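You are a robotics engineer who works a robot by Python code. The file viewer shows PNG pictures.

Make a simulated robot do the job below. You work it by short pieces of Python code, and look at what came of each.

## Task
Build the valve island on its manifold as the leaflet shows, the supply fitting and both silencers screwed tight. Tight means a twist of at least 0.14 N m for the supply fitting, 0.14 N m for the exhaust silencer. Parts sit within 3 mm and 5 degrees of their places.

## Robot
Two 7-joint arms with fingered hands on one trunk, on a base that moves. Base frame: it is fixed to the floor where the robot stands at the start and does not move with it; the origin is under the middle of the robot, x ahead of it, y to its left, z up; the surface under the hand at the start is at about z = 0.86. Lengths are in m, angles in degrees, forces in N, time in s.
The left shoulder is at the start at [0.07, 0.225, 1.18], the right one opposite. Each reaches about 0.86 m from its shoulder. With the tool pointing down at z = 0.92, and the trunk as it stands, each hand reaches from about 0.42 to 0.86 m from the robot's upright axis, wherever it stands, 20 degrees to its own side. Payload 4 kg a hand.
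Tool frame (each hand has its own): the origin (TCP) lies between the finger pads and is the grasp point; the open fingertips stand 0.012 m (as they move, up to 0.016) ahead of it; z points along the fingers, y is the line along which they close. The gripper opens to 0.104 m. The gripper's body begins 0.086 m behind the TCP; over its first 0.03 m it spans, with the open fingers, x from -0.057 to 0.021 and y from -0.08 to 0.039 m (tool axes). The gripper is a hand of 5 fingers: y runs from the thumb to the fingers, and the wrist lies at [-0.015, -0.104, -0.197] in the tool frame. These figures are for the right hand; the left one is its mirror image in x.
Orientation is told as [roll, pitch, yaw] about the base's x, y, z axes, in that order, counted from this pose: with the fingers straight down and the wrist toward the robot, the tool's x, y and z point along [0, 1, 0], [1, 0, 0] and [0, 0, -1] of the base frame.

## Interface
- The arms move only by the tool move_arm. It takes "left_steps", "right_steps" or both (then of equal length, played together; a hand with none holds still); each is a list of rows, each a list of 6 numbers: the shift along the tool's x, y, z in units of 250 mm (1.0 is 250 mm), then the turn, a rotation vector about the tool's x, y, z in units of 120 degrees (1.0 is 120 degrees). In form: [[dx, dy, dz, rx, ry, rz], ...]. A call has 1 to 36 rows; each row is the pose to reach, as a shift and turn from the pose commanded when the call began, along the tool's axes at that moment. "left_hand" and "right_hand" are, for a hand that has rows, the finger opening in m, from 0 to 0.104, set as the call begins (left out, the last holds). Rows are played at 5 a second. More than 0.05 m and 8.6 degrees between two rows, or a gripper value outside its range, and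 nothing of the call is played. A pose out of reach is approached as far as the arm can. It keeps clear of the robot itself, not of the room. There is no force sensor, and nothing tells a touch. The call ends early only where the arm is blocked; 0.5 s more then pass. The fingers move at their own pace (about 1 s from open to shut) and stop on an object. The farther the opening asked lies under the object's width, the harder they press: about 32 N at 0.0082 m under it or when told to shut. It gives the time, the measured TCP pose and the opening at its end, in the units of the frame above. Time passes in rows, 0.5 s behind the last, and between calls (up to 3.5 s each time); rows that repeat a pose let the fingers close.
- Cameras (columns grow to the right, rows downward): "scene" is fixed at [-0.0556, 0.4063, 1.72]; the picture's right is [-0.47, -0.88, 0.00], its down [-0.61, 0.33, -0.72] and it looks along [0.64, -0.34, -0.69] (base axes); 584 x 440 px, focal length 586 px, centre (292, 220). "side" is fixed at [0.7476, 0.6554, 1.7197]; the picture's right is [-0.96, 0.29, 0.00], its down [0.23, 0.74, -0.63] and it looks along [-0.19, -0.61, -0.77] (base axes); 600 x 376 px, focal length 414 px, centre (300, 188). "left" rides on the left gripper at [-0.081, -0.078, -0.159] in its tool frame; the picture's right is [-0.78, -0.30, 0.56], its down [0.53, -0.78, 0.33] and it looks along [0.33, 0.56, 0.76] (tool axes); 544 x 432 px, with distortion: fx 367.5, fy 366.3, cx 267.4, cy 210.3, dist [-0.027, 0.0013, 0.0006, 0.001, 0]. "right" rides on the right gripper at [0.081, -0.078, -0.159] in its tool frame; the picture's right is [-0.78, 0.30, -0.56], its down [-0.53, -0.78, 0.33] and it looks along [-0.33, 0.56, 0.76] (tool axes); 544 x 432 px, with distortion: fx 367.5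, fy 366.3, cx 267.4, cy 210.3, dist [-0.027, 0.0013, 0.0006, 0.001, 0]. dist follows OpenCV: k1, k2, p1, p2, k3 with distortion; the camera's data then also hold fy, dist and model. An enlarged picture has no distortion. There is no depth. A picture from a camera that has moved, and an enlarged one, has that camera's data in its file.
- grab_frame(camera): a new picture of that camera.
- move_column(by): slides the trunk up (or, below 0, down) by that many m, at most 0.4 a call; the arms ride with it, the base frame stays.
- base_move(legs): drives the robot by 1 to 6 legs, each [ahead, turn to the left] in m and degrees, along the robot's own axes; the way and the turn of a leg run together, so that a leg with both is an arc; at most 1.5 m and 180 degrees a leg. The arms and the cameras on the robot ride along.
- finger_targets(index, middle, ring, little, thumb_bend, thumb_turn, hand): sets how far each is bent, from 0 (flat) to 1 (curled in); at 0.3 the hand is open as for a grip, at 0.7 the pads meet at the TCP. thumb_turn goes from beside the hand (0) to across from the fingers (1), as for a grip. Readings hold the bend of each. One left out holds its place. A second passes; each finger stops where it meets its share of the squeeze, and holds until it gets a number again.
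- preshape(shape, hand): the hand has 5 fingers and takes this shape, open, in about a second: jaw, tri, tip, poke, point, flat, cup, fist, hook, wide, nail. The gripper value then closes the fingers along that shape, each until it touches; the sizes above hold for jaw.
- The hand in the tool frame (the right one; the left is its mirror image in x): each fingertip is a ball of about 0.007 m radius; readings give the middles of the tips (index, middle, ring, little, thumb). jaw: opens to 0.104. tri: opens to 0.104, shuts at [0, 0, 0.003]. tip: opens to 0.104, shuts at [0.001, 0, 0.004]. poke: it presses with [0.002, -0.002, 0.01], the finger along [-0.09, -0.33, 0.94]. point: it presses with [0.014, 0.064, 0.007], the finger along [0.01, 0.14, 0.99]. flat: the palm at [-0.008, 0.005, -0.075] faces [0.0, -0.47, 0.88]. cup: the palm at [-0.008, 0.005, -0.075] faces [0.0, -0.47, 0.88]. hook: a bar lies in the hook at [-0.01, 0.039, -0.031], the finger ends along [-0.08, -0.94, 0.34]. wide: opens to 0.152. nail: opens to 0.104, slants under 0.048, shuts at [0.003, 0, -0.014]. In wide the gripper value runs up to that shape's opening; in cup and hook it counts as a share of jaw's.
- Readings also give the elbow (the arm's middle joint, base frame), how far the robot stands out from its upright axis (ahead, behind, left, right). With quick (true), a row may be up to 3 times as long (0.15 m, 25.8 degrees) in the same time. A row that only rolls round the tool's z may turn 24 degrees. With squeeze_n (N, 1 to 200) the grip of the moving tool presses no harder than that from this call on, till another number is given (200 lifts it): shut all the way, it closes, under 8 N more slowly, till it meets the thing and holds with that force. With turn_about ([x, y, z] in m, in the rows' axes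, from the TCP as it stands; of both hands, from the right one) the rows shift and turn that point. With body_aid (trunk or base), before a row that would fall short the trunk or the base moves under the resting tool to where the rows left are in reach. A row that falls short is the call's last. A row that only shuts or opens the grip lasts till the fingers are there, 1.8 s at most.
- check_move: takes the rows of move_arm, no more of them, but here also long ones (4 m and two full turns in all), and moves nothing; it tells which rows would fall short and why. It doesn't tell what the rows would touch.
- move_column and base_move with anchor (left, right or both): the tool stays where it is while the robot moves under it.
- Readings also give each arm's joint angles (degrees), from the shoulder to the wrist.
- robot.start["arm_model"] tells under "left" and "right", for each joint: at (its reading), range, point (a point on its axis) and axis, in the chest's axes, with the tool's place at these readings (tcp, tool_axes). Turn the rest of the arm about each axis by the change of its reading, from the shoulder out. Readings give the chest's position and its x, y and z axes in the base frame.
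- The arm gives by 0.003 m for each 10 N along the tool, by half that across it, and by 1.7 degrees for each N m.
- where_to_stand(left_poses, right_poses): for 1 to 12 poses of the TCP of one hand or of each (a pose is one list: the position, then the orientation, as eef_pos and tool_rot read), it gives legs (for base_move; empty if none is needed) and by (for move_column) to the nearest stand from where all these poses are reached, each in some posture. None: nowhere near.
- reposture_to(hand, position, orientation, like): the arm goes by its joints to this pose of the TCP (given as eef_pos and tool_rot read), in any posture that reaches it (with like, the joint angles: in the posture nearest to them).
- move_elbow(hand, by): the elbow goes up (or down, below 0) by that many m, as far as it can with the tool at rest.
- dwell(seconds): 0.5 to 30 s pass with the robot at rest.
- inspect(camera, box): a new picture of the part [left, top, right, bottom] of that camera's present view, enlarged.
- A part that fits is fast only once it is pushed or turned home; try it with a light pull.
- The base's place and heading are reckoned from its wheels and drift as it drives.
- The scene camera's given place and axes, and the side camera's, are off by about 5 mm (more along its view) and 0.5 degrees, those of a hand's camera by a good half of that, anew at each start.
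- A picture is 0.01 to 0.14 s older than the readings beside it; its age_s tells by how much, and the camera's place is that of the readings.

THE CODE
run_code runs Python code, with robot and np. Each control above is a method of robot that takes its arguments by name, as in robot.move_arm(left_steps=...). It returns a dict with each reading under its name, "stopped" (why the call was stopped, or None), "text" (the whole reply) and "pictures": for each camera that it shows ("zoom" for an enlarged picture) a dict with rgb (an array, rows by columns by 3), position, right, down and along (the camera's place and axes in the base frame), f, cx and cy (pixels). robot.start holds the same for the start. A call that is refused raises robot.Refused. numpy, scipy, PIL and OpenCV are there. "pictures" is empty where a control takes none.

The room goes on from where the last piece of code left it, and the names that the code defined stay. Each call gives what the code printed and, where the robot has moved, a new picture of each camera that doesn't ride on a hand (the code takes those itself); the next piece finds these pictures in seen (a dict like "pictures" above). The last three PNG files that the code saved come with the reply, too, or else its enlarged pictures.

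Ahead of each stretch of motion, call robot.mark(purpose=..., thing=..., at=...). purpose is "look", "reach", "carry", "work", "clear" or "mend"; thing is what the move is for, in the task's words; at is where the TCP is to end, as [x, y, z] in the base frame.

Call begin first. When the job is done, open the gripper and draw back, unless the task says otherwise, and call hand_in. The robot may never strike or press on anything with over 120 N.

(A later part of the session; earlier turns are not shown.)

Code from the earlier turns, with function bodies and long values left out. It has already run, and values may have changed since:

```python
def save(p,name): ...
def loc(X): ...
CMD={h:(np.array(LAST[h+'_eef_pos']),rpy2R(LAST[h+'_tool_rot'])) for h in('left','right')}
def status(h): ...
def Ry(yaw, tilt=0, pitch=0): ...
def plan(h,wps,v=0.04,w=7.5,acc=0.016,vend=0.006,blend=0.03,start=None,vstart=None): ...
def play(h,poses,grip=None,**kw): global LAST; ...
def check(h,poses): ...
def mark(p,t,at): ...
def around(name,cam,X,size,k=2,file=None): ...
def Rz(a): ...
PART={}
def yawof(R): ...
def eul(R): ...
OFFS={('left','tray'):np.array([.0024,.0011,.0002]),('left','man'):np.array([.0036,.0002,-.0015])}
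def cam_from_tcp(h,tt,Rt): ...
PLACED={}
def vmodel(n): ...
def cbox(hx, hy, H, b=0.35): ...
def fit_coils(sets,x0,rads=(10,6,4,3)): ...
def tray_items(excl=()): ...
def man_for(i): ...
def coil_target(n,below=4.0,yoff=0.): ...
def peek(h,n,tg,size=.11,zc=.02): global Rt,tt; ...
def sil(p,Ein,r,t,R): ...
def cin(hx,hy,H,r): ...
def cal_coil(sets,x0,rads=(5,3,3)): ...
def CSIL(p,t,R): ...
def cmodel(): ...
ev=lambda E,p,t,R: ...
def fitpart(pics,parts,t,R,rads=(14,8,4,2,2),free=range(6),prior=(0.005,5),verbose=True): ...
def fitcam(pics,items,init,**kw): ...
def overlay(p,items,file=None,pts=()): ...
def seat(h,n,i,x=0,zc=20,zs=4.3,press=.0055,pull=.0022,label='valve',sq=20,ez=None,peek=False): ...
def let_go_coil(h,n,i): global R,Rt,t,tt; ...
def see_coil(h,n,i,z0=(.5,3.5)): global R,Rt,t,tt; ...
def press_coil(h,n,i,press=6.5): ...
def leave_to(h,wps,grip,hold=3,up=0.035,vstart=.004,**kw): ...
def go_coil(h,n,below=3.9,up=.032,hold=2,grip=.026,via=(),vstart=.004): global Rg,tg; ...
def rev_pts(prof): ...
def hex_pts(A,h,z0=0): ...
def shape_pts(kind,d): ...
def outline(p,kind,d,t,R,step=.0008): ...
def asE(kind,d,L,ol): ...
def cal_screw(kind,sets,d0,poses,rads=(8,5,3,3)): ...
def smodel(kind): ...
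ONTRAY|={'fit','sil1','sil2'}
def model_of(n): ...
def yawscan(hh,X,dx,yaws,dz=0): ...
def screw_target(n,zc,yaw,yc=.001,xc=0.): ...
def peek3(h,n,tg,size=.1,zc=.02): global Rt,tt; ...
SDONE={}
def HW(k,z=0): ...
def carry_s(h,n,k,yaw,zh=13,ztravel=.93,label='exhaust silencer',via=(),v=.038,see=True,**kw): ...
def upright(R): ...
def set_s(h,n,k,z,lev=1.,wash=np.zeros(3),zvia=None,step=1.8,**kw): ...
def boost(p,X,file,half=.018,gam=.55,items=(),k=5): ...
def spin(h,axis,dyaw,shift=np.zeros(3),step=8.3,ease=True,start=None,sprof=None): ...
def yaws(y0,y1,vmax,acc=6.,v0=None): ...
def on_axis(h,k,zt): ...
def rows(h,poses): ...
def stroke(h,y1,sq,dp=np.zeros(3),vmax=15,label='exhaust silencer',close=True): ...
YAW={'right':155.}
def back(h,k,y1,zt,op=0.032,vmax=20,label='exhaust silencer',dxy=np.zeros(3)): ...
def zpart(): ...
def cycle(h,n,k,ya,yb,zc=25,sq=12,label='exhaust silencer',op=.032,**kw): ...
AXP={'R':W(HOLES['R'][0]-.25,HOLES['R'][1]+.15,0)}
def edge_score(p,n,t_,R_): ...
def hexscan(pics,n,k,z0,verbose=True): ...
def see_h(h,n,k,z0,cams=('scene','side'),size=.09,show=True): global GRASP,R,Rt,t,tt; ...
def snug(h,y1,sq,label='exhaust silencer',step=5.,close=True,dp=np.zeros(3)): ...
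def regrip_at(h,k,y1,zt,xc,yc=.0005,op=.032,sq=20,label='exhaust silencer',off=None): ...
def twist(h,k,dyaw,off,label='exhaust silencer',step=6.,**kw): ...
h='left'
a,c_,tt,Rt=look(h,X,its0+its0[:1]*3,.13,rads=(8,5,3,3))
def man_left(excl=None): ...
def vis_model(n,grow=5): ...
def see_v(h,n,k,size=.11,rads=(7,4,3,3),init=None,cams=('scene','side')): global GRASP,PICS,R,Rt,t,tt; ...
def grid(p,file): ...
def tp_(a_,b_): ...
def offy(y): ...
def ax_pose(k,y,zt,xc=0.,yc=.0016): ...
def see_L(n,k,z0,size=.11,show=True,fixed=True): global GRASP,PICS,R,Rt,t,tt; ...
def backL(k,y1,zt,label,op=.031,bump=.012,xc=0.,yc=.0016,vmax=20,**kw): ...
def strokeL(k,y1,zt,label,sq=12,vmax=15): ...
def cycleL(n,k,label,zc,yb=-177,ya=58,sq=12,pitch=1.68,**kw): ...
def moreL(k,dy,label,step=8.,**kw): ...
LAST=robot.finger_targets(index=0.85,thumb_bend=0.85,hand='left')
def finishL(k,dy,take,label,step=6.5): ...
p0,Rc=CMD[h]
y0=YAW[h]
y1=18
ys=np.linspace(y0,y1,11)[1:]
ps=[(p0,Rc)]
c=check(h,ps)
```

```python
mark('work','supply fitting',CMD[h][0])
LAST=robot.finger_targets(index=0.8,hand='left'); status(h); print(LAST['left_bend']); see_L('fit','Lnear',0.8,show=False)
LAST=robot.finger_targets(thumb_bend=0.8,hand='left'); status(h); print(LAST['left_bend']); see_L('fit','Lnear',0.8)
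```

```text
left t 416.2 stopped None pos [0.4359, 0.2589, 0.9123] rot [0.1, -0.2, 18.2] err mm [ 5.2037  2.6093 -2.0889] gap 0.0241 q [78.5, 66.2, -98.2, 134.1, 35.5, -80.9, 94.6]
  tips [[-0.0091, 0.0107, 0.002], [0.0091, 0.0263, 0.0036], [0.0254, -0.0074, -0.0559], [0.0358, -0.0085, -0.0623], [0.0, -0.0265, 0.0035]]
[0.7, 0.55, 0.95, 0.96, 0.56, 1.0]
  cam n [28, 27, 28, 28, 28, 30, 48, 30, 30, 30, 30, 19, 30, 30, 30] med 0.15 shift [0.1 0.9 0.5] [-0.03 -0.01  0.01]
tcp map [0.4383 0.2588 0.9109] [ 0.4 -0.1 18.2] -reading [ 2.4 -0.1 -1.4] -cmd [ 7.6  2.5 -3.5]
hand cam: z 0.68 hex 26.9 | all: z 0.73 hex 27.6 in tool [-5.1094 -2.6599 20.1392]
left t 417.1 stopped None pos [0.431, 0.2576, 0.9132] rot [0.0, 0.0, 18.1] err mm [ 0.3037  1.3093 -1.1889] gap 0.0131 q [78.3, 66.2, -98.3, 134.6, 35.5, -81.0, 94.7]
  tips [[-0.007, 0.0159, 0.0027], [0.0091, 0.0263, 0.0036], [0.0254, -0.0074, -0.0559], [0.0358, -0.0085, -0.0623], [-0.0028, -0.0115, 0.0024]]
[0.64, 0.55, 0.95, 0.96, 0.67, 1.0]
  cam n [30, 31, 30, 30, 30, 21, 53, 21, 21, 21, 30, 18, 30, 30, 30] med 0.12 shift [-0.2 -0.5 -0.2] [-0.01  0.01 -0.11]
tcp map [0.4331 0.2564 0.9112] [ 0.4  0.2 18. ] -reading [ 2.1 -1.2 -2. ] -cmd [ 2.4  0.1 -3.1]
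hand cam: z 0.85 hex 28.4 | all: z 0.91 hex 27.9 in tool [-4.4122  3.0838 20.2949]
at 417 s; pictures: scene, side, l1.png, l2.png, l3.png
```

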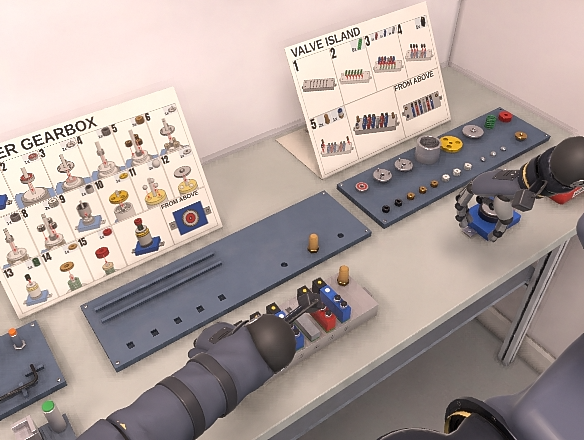

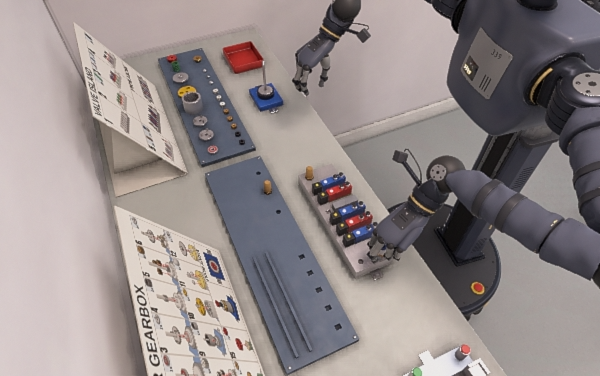

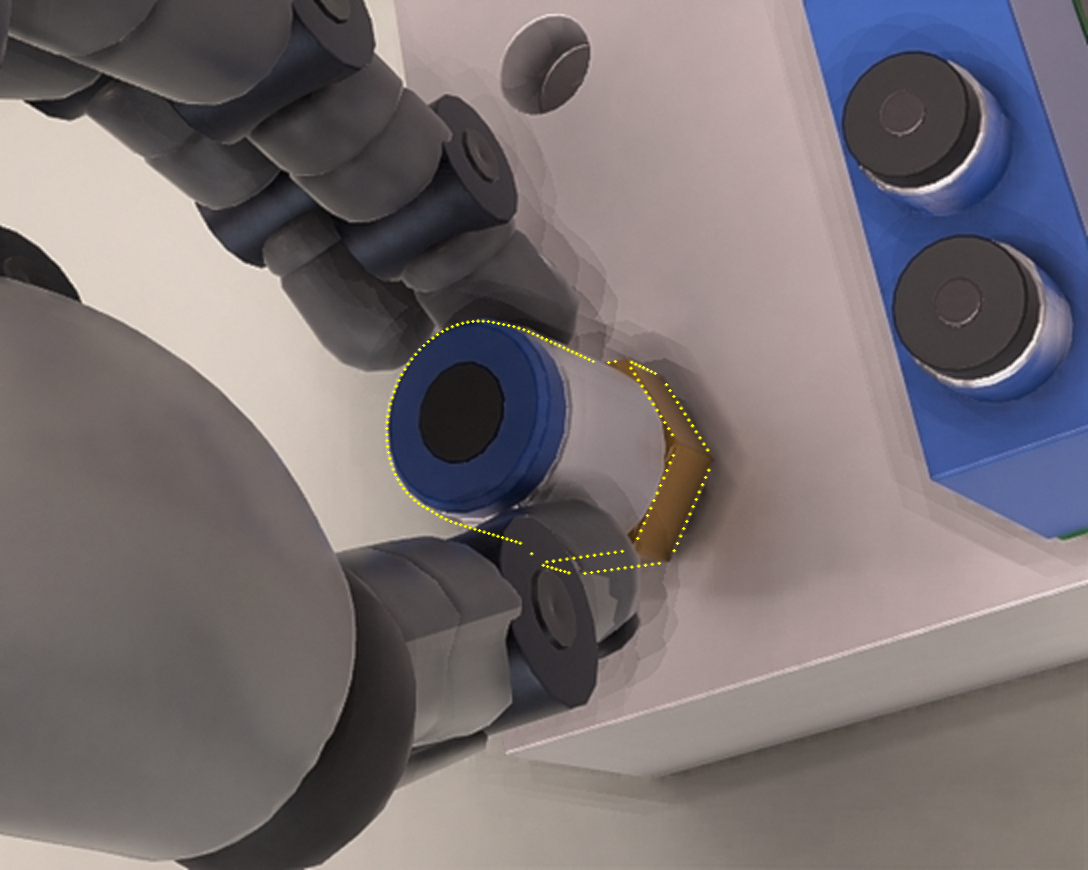

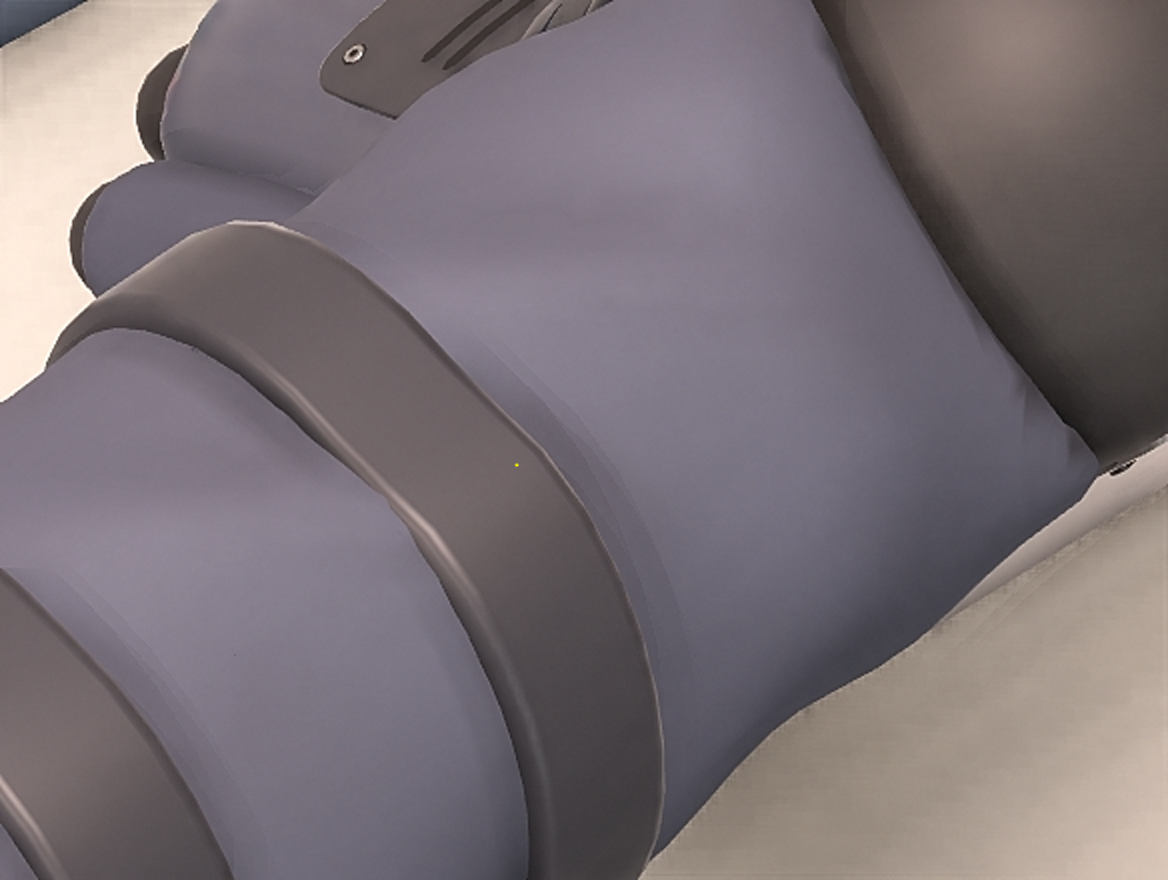

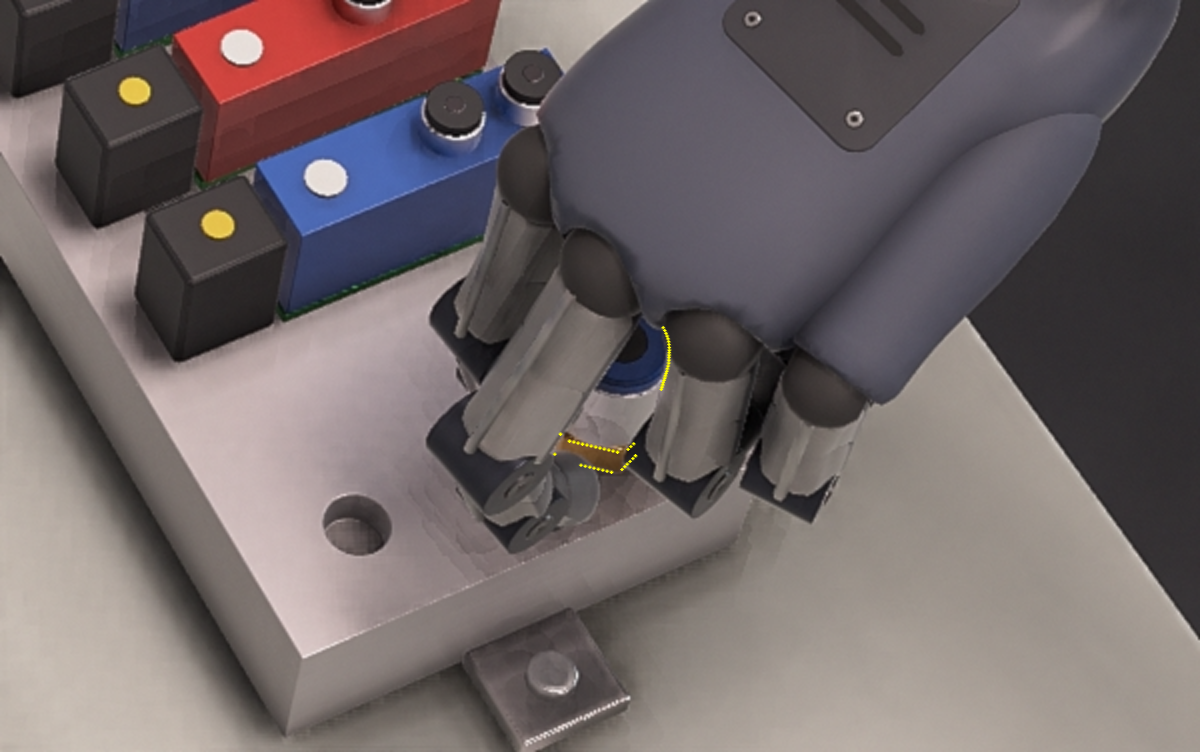

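```python
def twistL(k,dy,label,push=(0,0,0),step=7.5):
    h='left'; p0,Rc=CMD[h]; y0=YAW[h]; ax=AXP[k]-offy(y0)
    ps=spin(h,ax,dy,shift=-(offy(y0+dy)-offy(y0))*[1,1,0],step=step,ease=False); m=len(ps)
    ps=[(p+R_@np.array(push)*(i+1)/m,R_) for i,(p,R_) in enumerate(ps)]
    c=check(h,ps); assert c.startswith('every row'),c
    mark('work',label,ps[-1][0]); play(h,ps); YAW[h]=y0+dy; status(h); print(LAST['left_bend'])
twistL('Lnear',-30,'supply fitting',push=(.001,0,0)); see_L('fit','Lnear',0.8)
```

```text
left t 418.4 stopped None pos [0.4329, 0.2604, 0.9134] rot [0.3, -0.2, -11.9] err mm [ 0.4393  1.7468 -0.9889] gap 0.0131 q [79.5, 75.9, -99.0, 131.9, 42.5, -54.6, 59.5]
  tips [[-0.0043, 0.0166, 0.003], [0.0091, 0.0263, 0.0036], [0.0254, -0.0074, -0.0559], [0.0358, -0.0085, -0.0623], [-0.0081, -0.0109, 0.0029]]
[0.64, 0.55, 0.95, 0.96, 0.67, 0.98]
  cam n [43, 42, 69] med 0.16 shift [ 0.1 -0.4 -0.3] [ 0.04  0.   -0.1 ]
tcp map [0.4352 0.2591 0.9113] [  0.6   0.1 -12. ] -reading [ 2.3 -1.3 -2.1] -cmd [ 2.7  0.5 -3.1]
hand cam: z 0.92 hex 27.5 | all: z 0.93 hex 27.5 in tool [-5.546   3.3173 20.2751]
at 418 s; pictures: scene, side, l1.png, l2.png, l3.png
```

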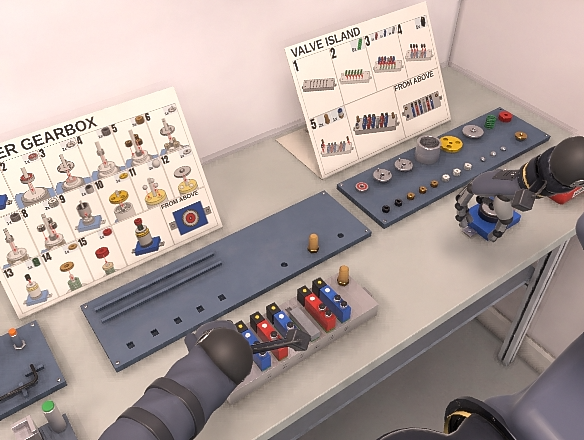

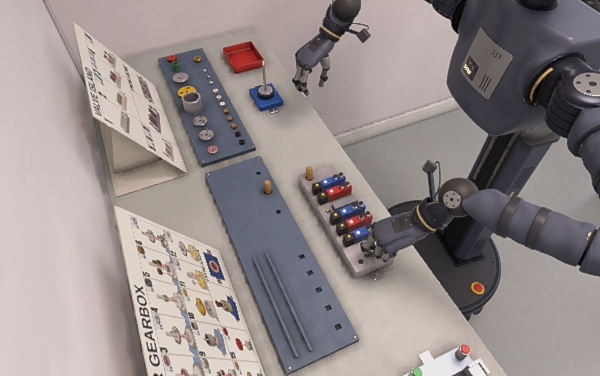

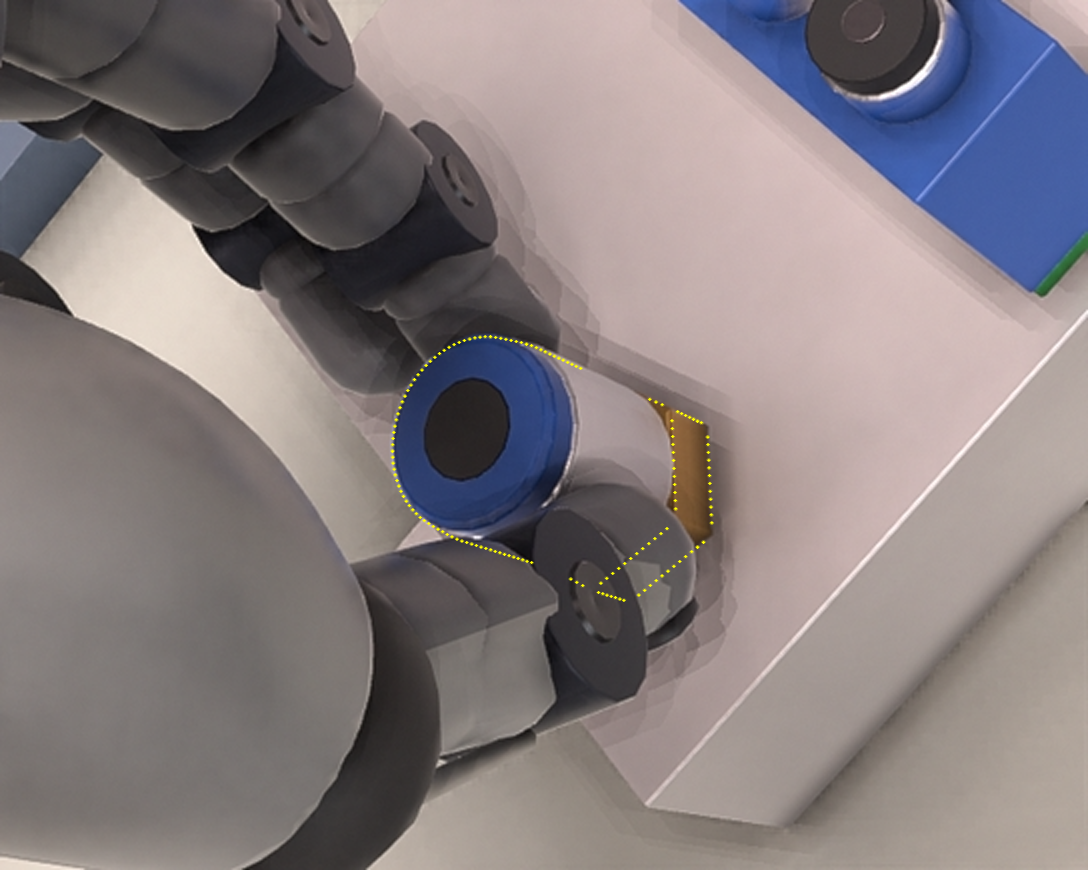

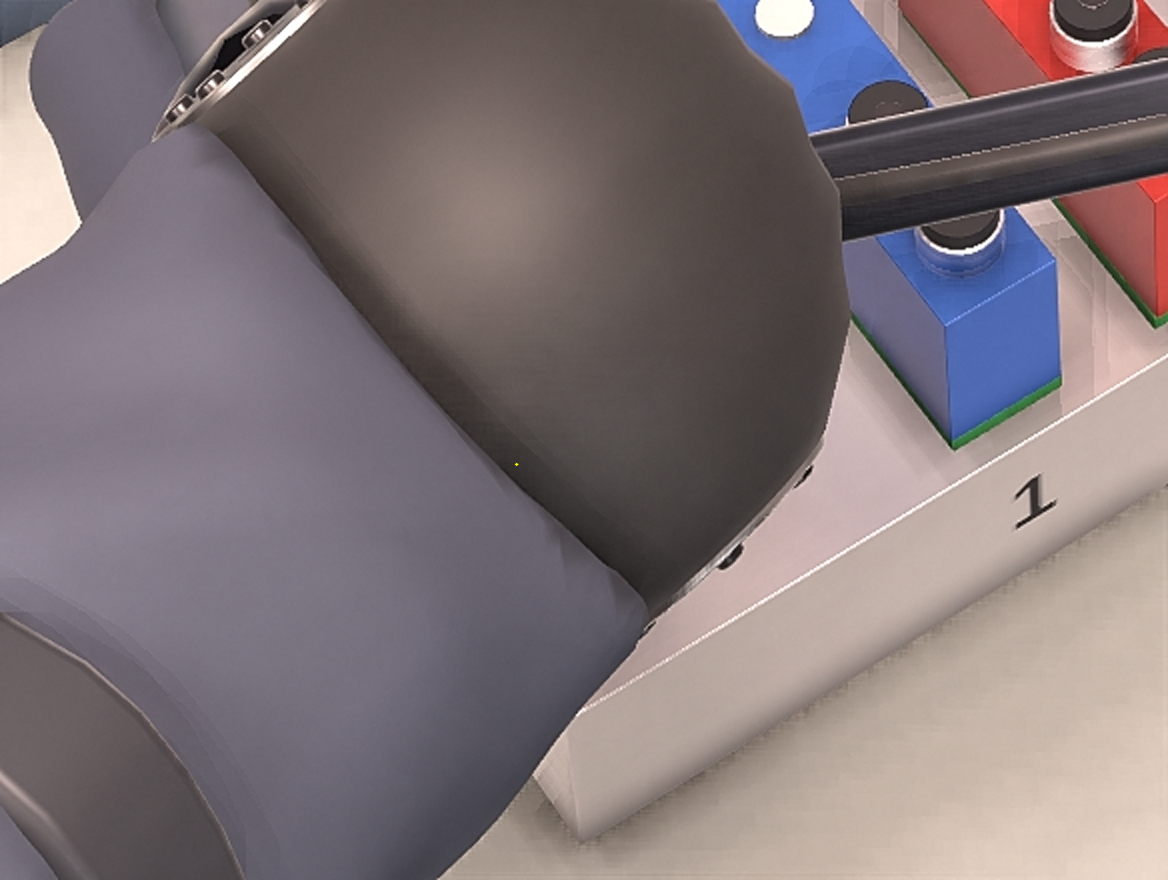

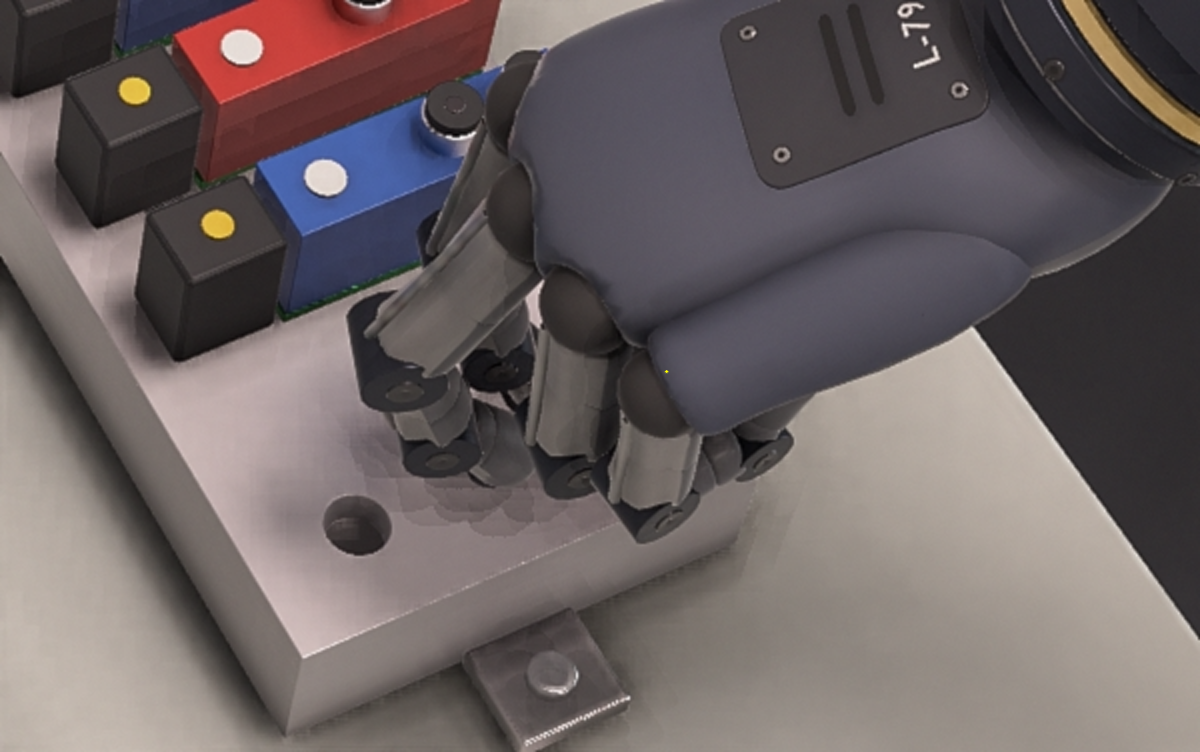

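```python
def twistL(k,dy,label,push=(0,0,0),step=7.5,**kw):
    h='left'; p0,Rc=CMD[h]; y0=YAW[h]; ax=AXP[k]-offy(y0)
    ps=spin(h,ax,dy,shift=-(offy(y0+dy)-offy(y0))*[1,1,0],step=step,ease=False); m=len(ps)
    ps=[(p+R_@np.array(push)*(i+1)/m,R_) for i,(p,R_) in enumerate(ps)]
    c=check(h,ps); assert c.startswith('every row'),c
    mark('work',label,ps[-1][0]); play(h,ps,**kw); YAW[h]=y0+dy; status(h); print(LAST['left_bend'])
twistL('Lnear',-22,'supply fitting',push=(0,0,0),step=5.5,squeeze_n=20); see_L('fit','Lnear',0.8)
```

```text
left t 419.6 stopped None pos [0.4351, 0.2607, 0.9134] rot [0.0, -0.1, -33.6] err mm [ 0.8237  1.8293 -0.9889] gap 0.0128 q [81.7, 78.2, -100.0, 125.5, 63.7, -41.2, 22.9]
  tips [[-0.004, 0.0175, 0.0031], [0.0091, 0.0263, 0.0036], [0.0254, -0.0074, -0.0559], [0.0358, -0.0085, -0.0623], [-0.0122, -0.0101, 0.002]]
[0.64, 0.55, 0.95, 0.96, 0.66, 0.96]
  cam n [16, 45, 16, 16, 16, 33, 75] med 0.32 shift [ 0.9  0.5 -0.5] [ 0.19  0.06 -0.17]
tcp map [0.4382 0.2602 0.911 ] [  0.2   0.4 -33.8] -reading [ 3.1 -0.5 -2.4] -cmd [ 4.   1.4 -3.4]
hand cam: z 0.94 hex 26.7 | all: z 0.95 hex 27.2 in tool [-6.416   3.2712 19.9478]
at 420 s; pictures: scene, side, l1.png, l2.png, l3.png
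```

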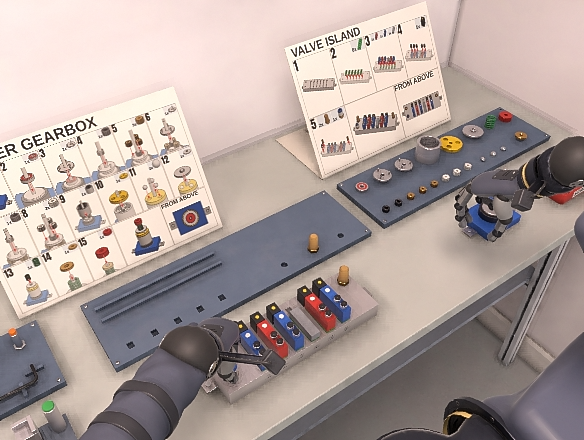

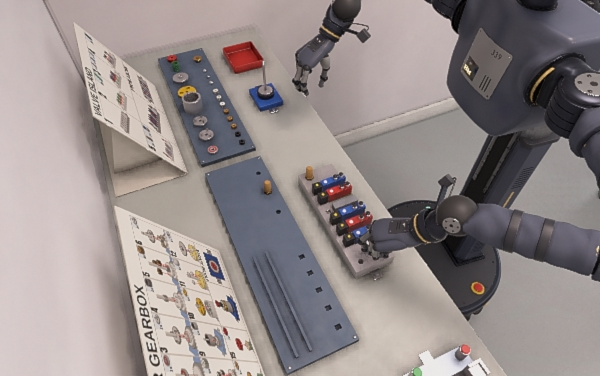

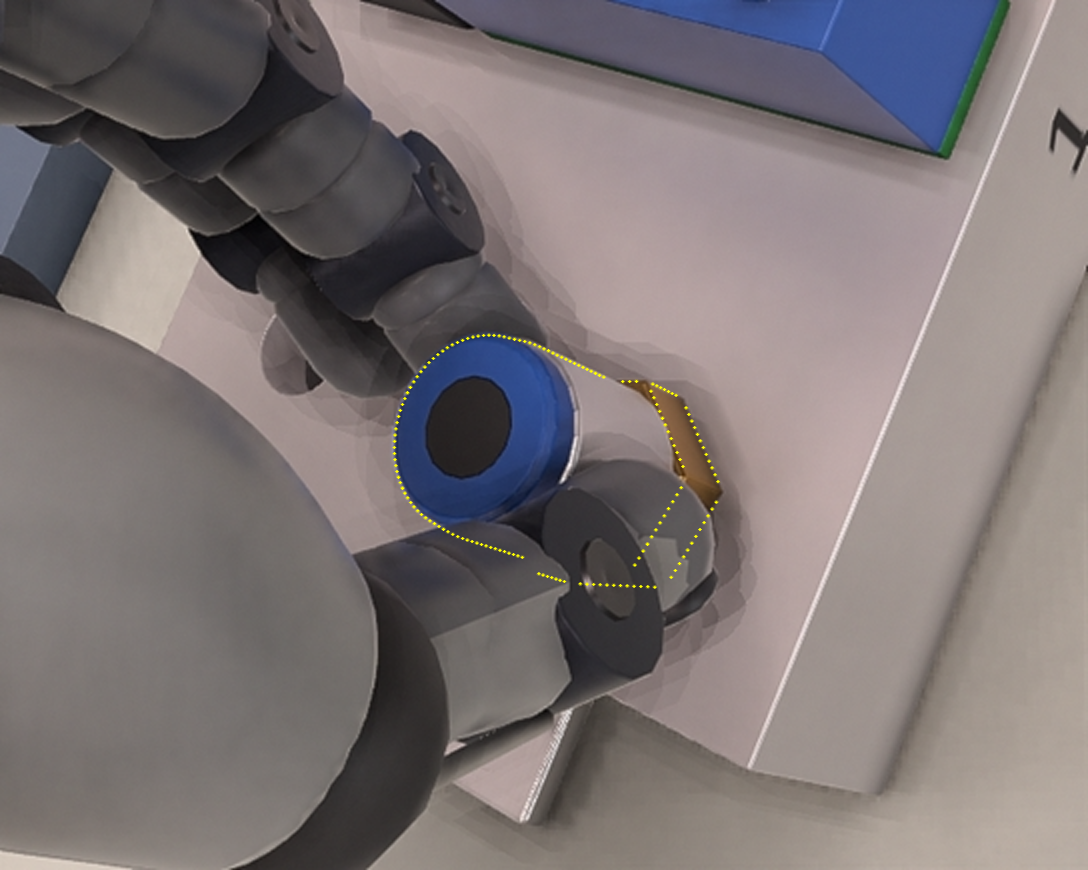

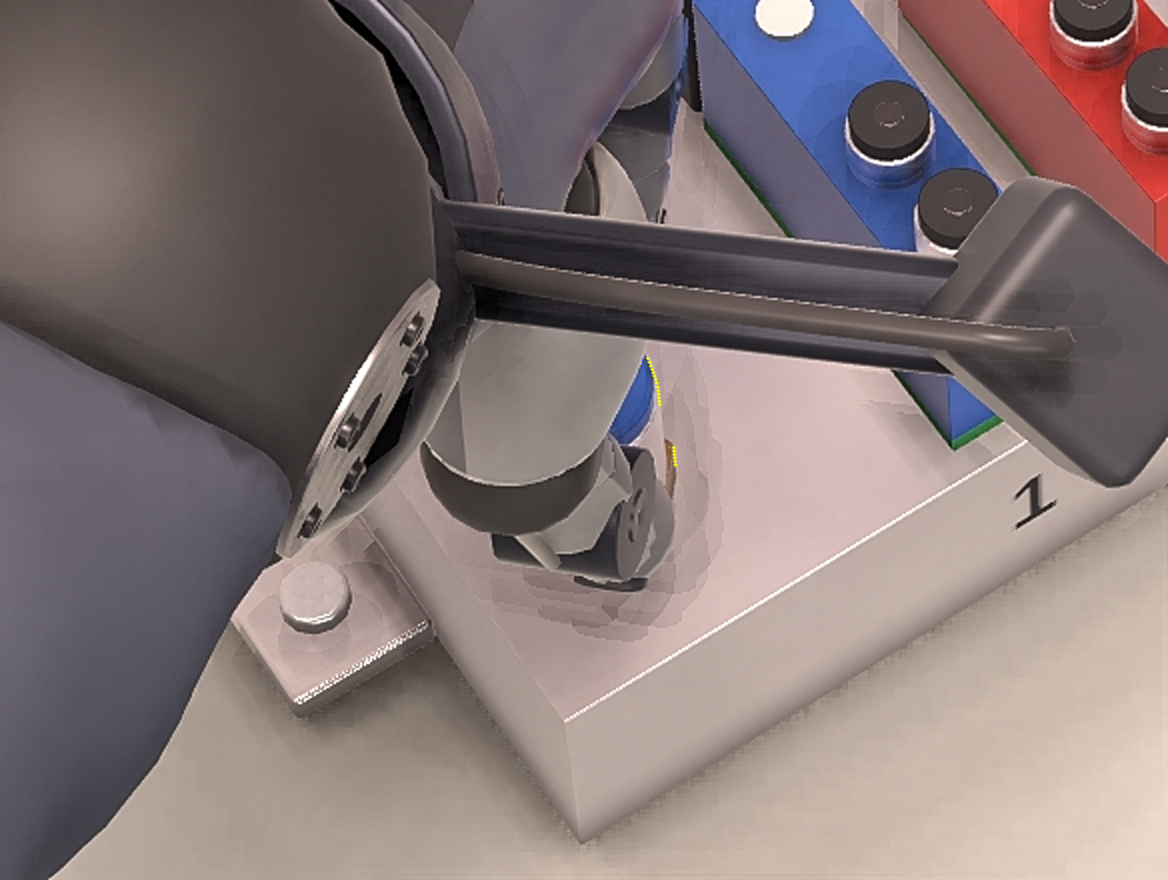

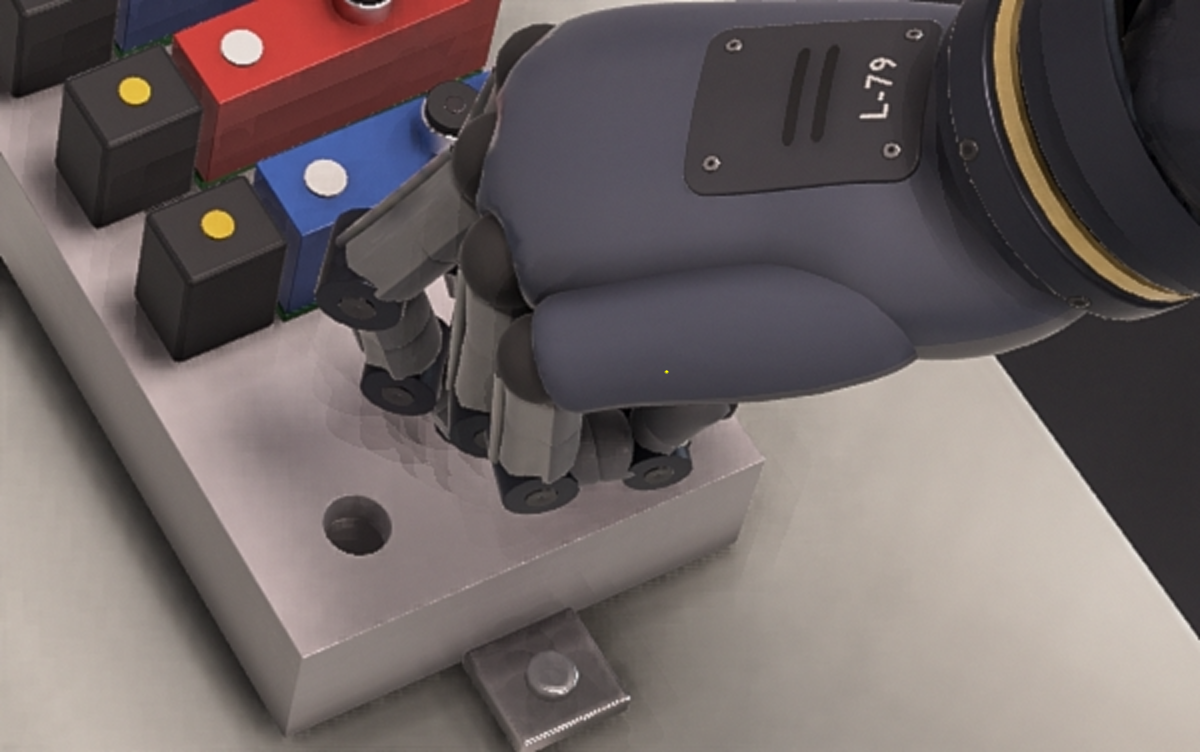

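```python
SDONE['Lnear']='fit'; PLACED['Lnear']=(AXP['Lnear']+[0,0,.0008],Rz(27.3))
n='sil1'
tg,Rg=screw_target('sil1',.026,45,yc=.0018,xc=0.)
OFFS['left','tray']=np.array([2.8,0,-.8])/1000
g=tg-OFFS['left','tray']; p0,Rc=CMD[h]
ps=[(p0,Rc)]+plan(h,[(p0+[0,0,.066],Rc),(g+[0,0,.072],Rg),(g,Rg)],v=.042,w=8.3,vend=.003,acc=.014,blend=.028,vstart=.005)
c=check(h,ps); print(len(ps),c); assert c.startswith('every row')
mark('reach','exhaust silencer',tg); play(h,ps,0.040); status(h); peek3(h,'sil1',tg,zc=.02)
print('part in tool',Rt.T@(PART['sil1'][0]-tt)*1000)
```

```text
18 every row is in reach
left fingertips at the last pose, as now bent (base frame): [[0.648, 0.002, 0.901], [0.646, 0.018, 0.9], [0.61, 0.005, 0.96], [0.602, 0.012, 0.965], [0.635, -0.023, 0.902]]
left t 423.5 stopped None pos [0.6337, -0.0068, 0.9026] rot [-0.1, -0.3, 45.1] err mm [ 2.0259  2.5543 -0.6   ] gap 0.0392 q [80.6, -3.0, -94.3, 57.3, 48.4, -92.9, 107.8]
  tips [[-0.0088, 0.0265, 0.0041], [0.0091, 0.0263, 0.0036], [0.0254, -0.0074, -0.0559], [0.0358, -0.0085, -0.0623], [0.0004, -0.028, 0.0029]]
  cam n [129, 135] med 0.12 shift [-1.2 -0.5  0.3] [-0.01  0.06 -0.01]
tcp map [ 0.6347 -0.009   0.9017] [ 0.3 -0.3 45.1] -reading [ 1.  -2.2 -0.9] -cmd [ 3.   0.4 -1.5]
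to go [-0.2298 -0.4023  0.701 ]
part in tool [-0.2878  1.2115 28.8042]
at 424 s; pictures: scene, side, l1.png, l2.png, l3.png
```

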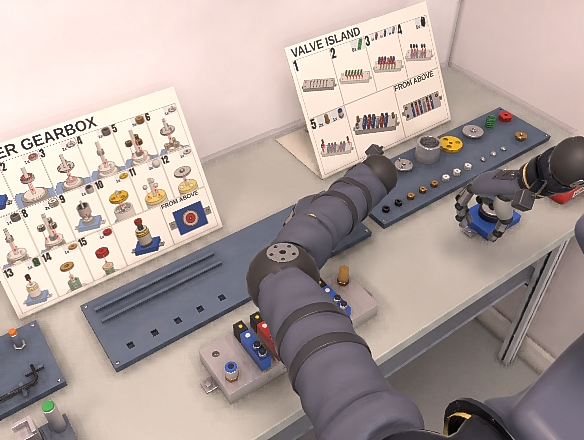

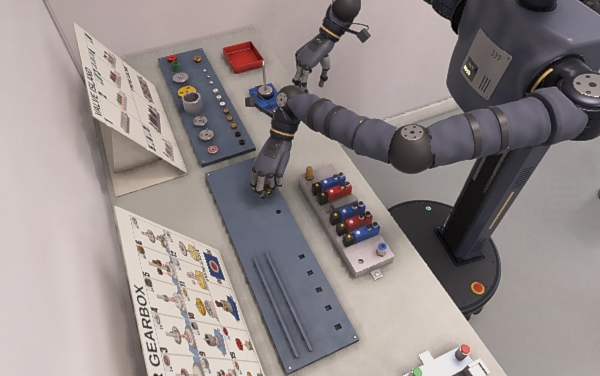

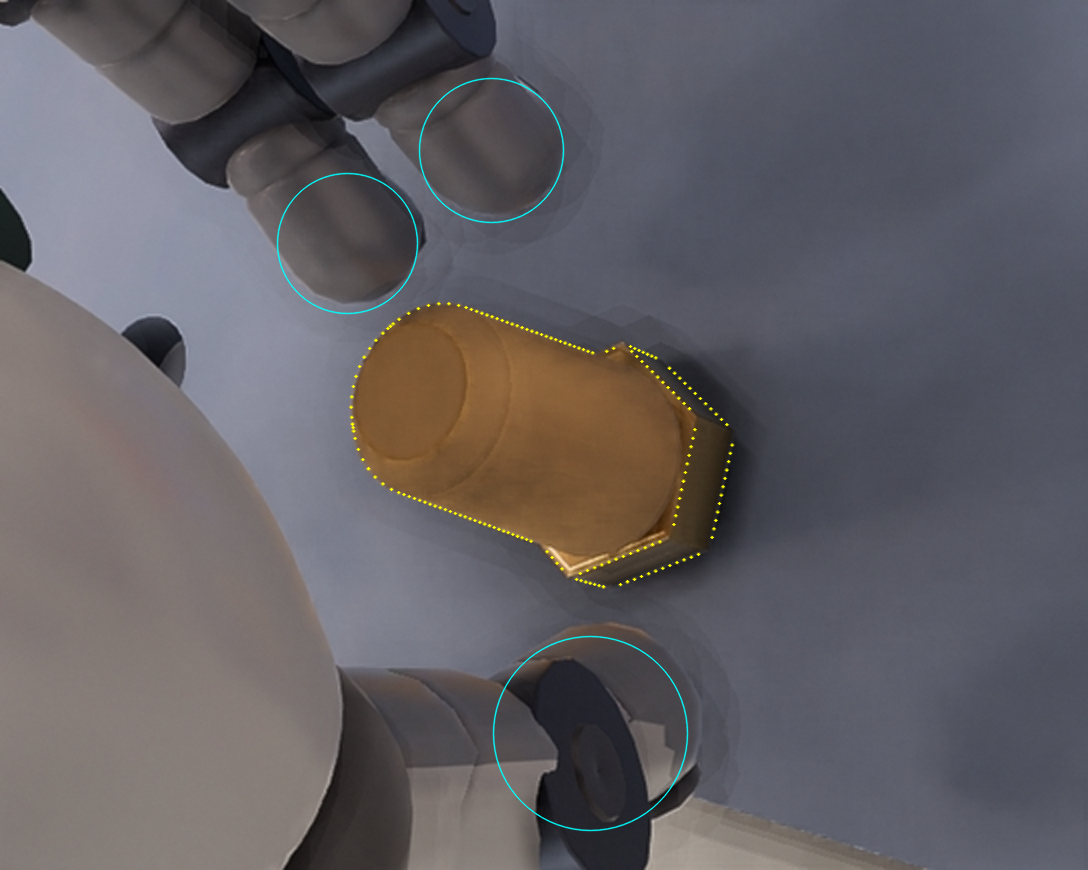

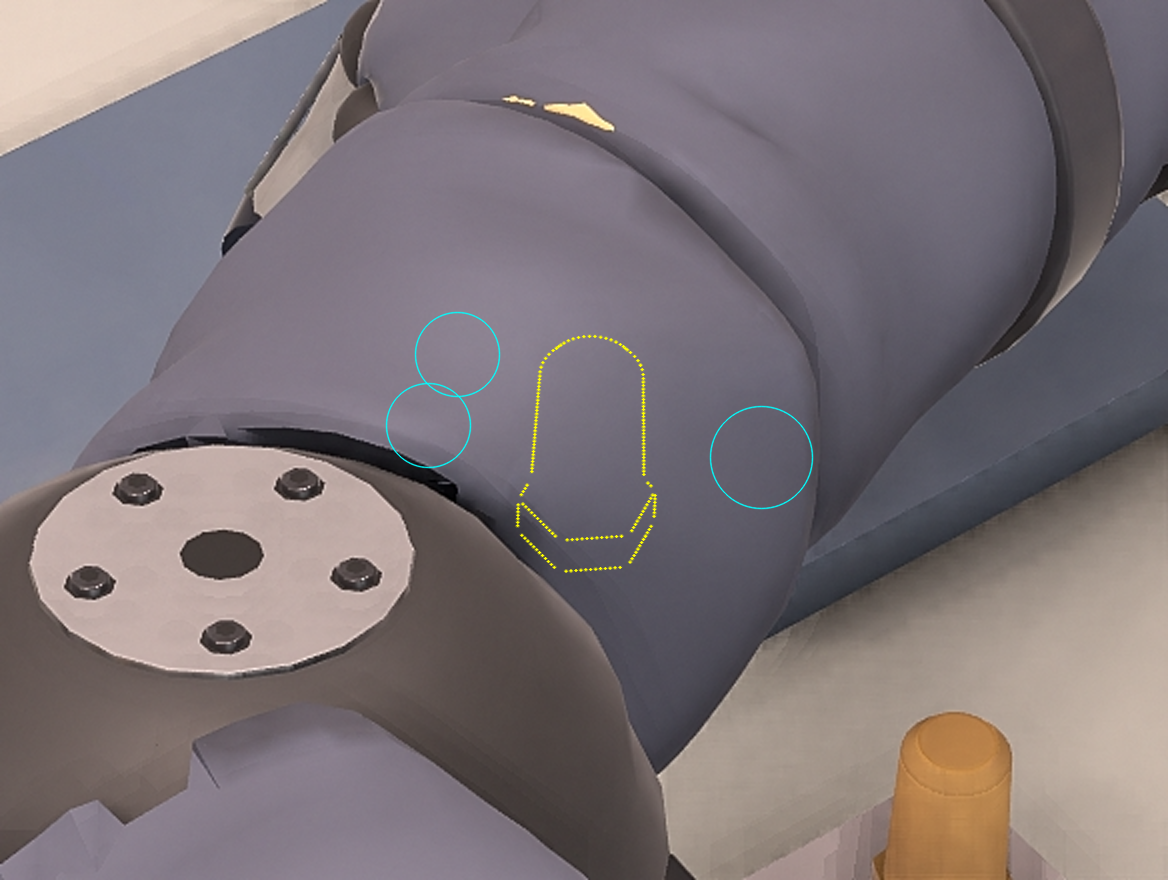

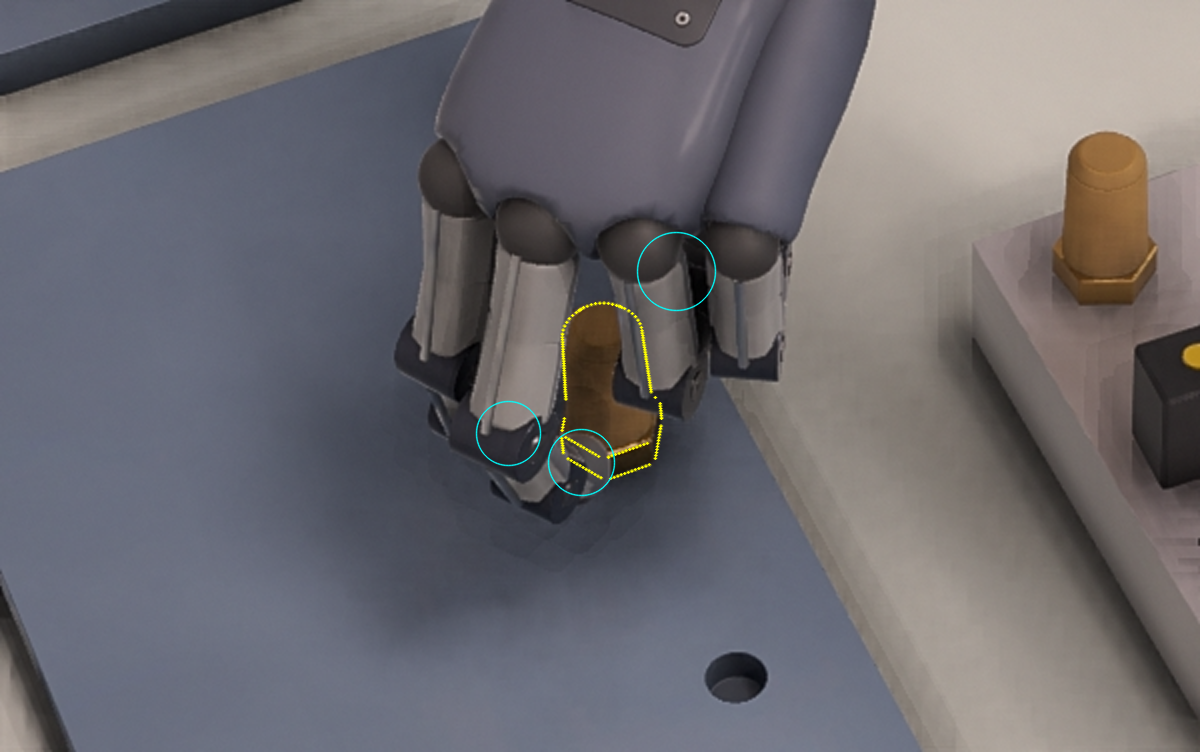

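```python
def hexfix(n_,k,z0,file=None):
    X=HW(k,16); c1=around('a_c','scene',X,.08); s1=around('a_s','side',X,.08); t_,R_=hexscan([c1,s1],n_,k,z0,verbose=False)
    r=[yawof(fitpart([p],vis_model(n_,3)[:1],t_,R_,rads=(3,2,2),free=[5],verbose=False)[1])%60 for p in (c1,s1)]
    print(k,'z',round(loc(t_)[2],2),'hex',round(yawof(R_)%60,1),'scene, side',np.round(r,1))
    if file: save(np.hstack([boost(p,HW(k,14),None,half=.024,gam=.8,items=[(model_of(n_)[0][0],t_,R_)])[:720,:720] for p in (c1,s1)]),file)
    return t_,R_
PLACED['Lnear']=hexfix('fit','Lnear',.8,'l2.png')
play(h,[CMD[h]],0.0,squeeze_n=8); status(h); ONTRAY.discard('sil1')
a=around('a_l',h,PART['sil1'][0]+[0,0,.018],.1); a['pose']=cam_from_tcp(h,tt,Rt)
t,R=fitpart([a],model_of('sil1'),*PART['sil1'],rads=(12,8,4,3,3)); GRASP=(Rt.T@(t-tt),Rt.T@R); print(eul(R),'in tool',GRASP[0]*1000)
overlay(a,[(E,k,t,R) for E,k in model_of('sil1')],'l1.png')
```

```text
Lnear z 0.65 hex 27.2 scene, side [26.9 28.3]
left t 425.4 stopped None pos [0.6336, -0.0067, 0.9029] rot [-0.1, -0.3, 45.1] err mm [ 1.9259  2.6543 -0.3   ] gap 0.0096 q [80.6, -3.0, -94.3, 57.3, 48.4, -93.0, 107.9]
  tips [[-0.0085, 0.0114, 0.0037], [0.0083, 0.0113, 0.004], [0.0244, -0.0069, -0.0596], [0.0361, -0.0076, -0.0663], [-0.0003, -0.0136, 0.0032]]
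  fit n [109] med 0.34 bias [0.]
[-1.1415 -0.3382  7.928 ] in tool [-0.5302  0.7038 29.5607]
at 425 s; pictures: scene, side, l2.png, l1.png
```

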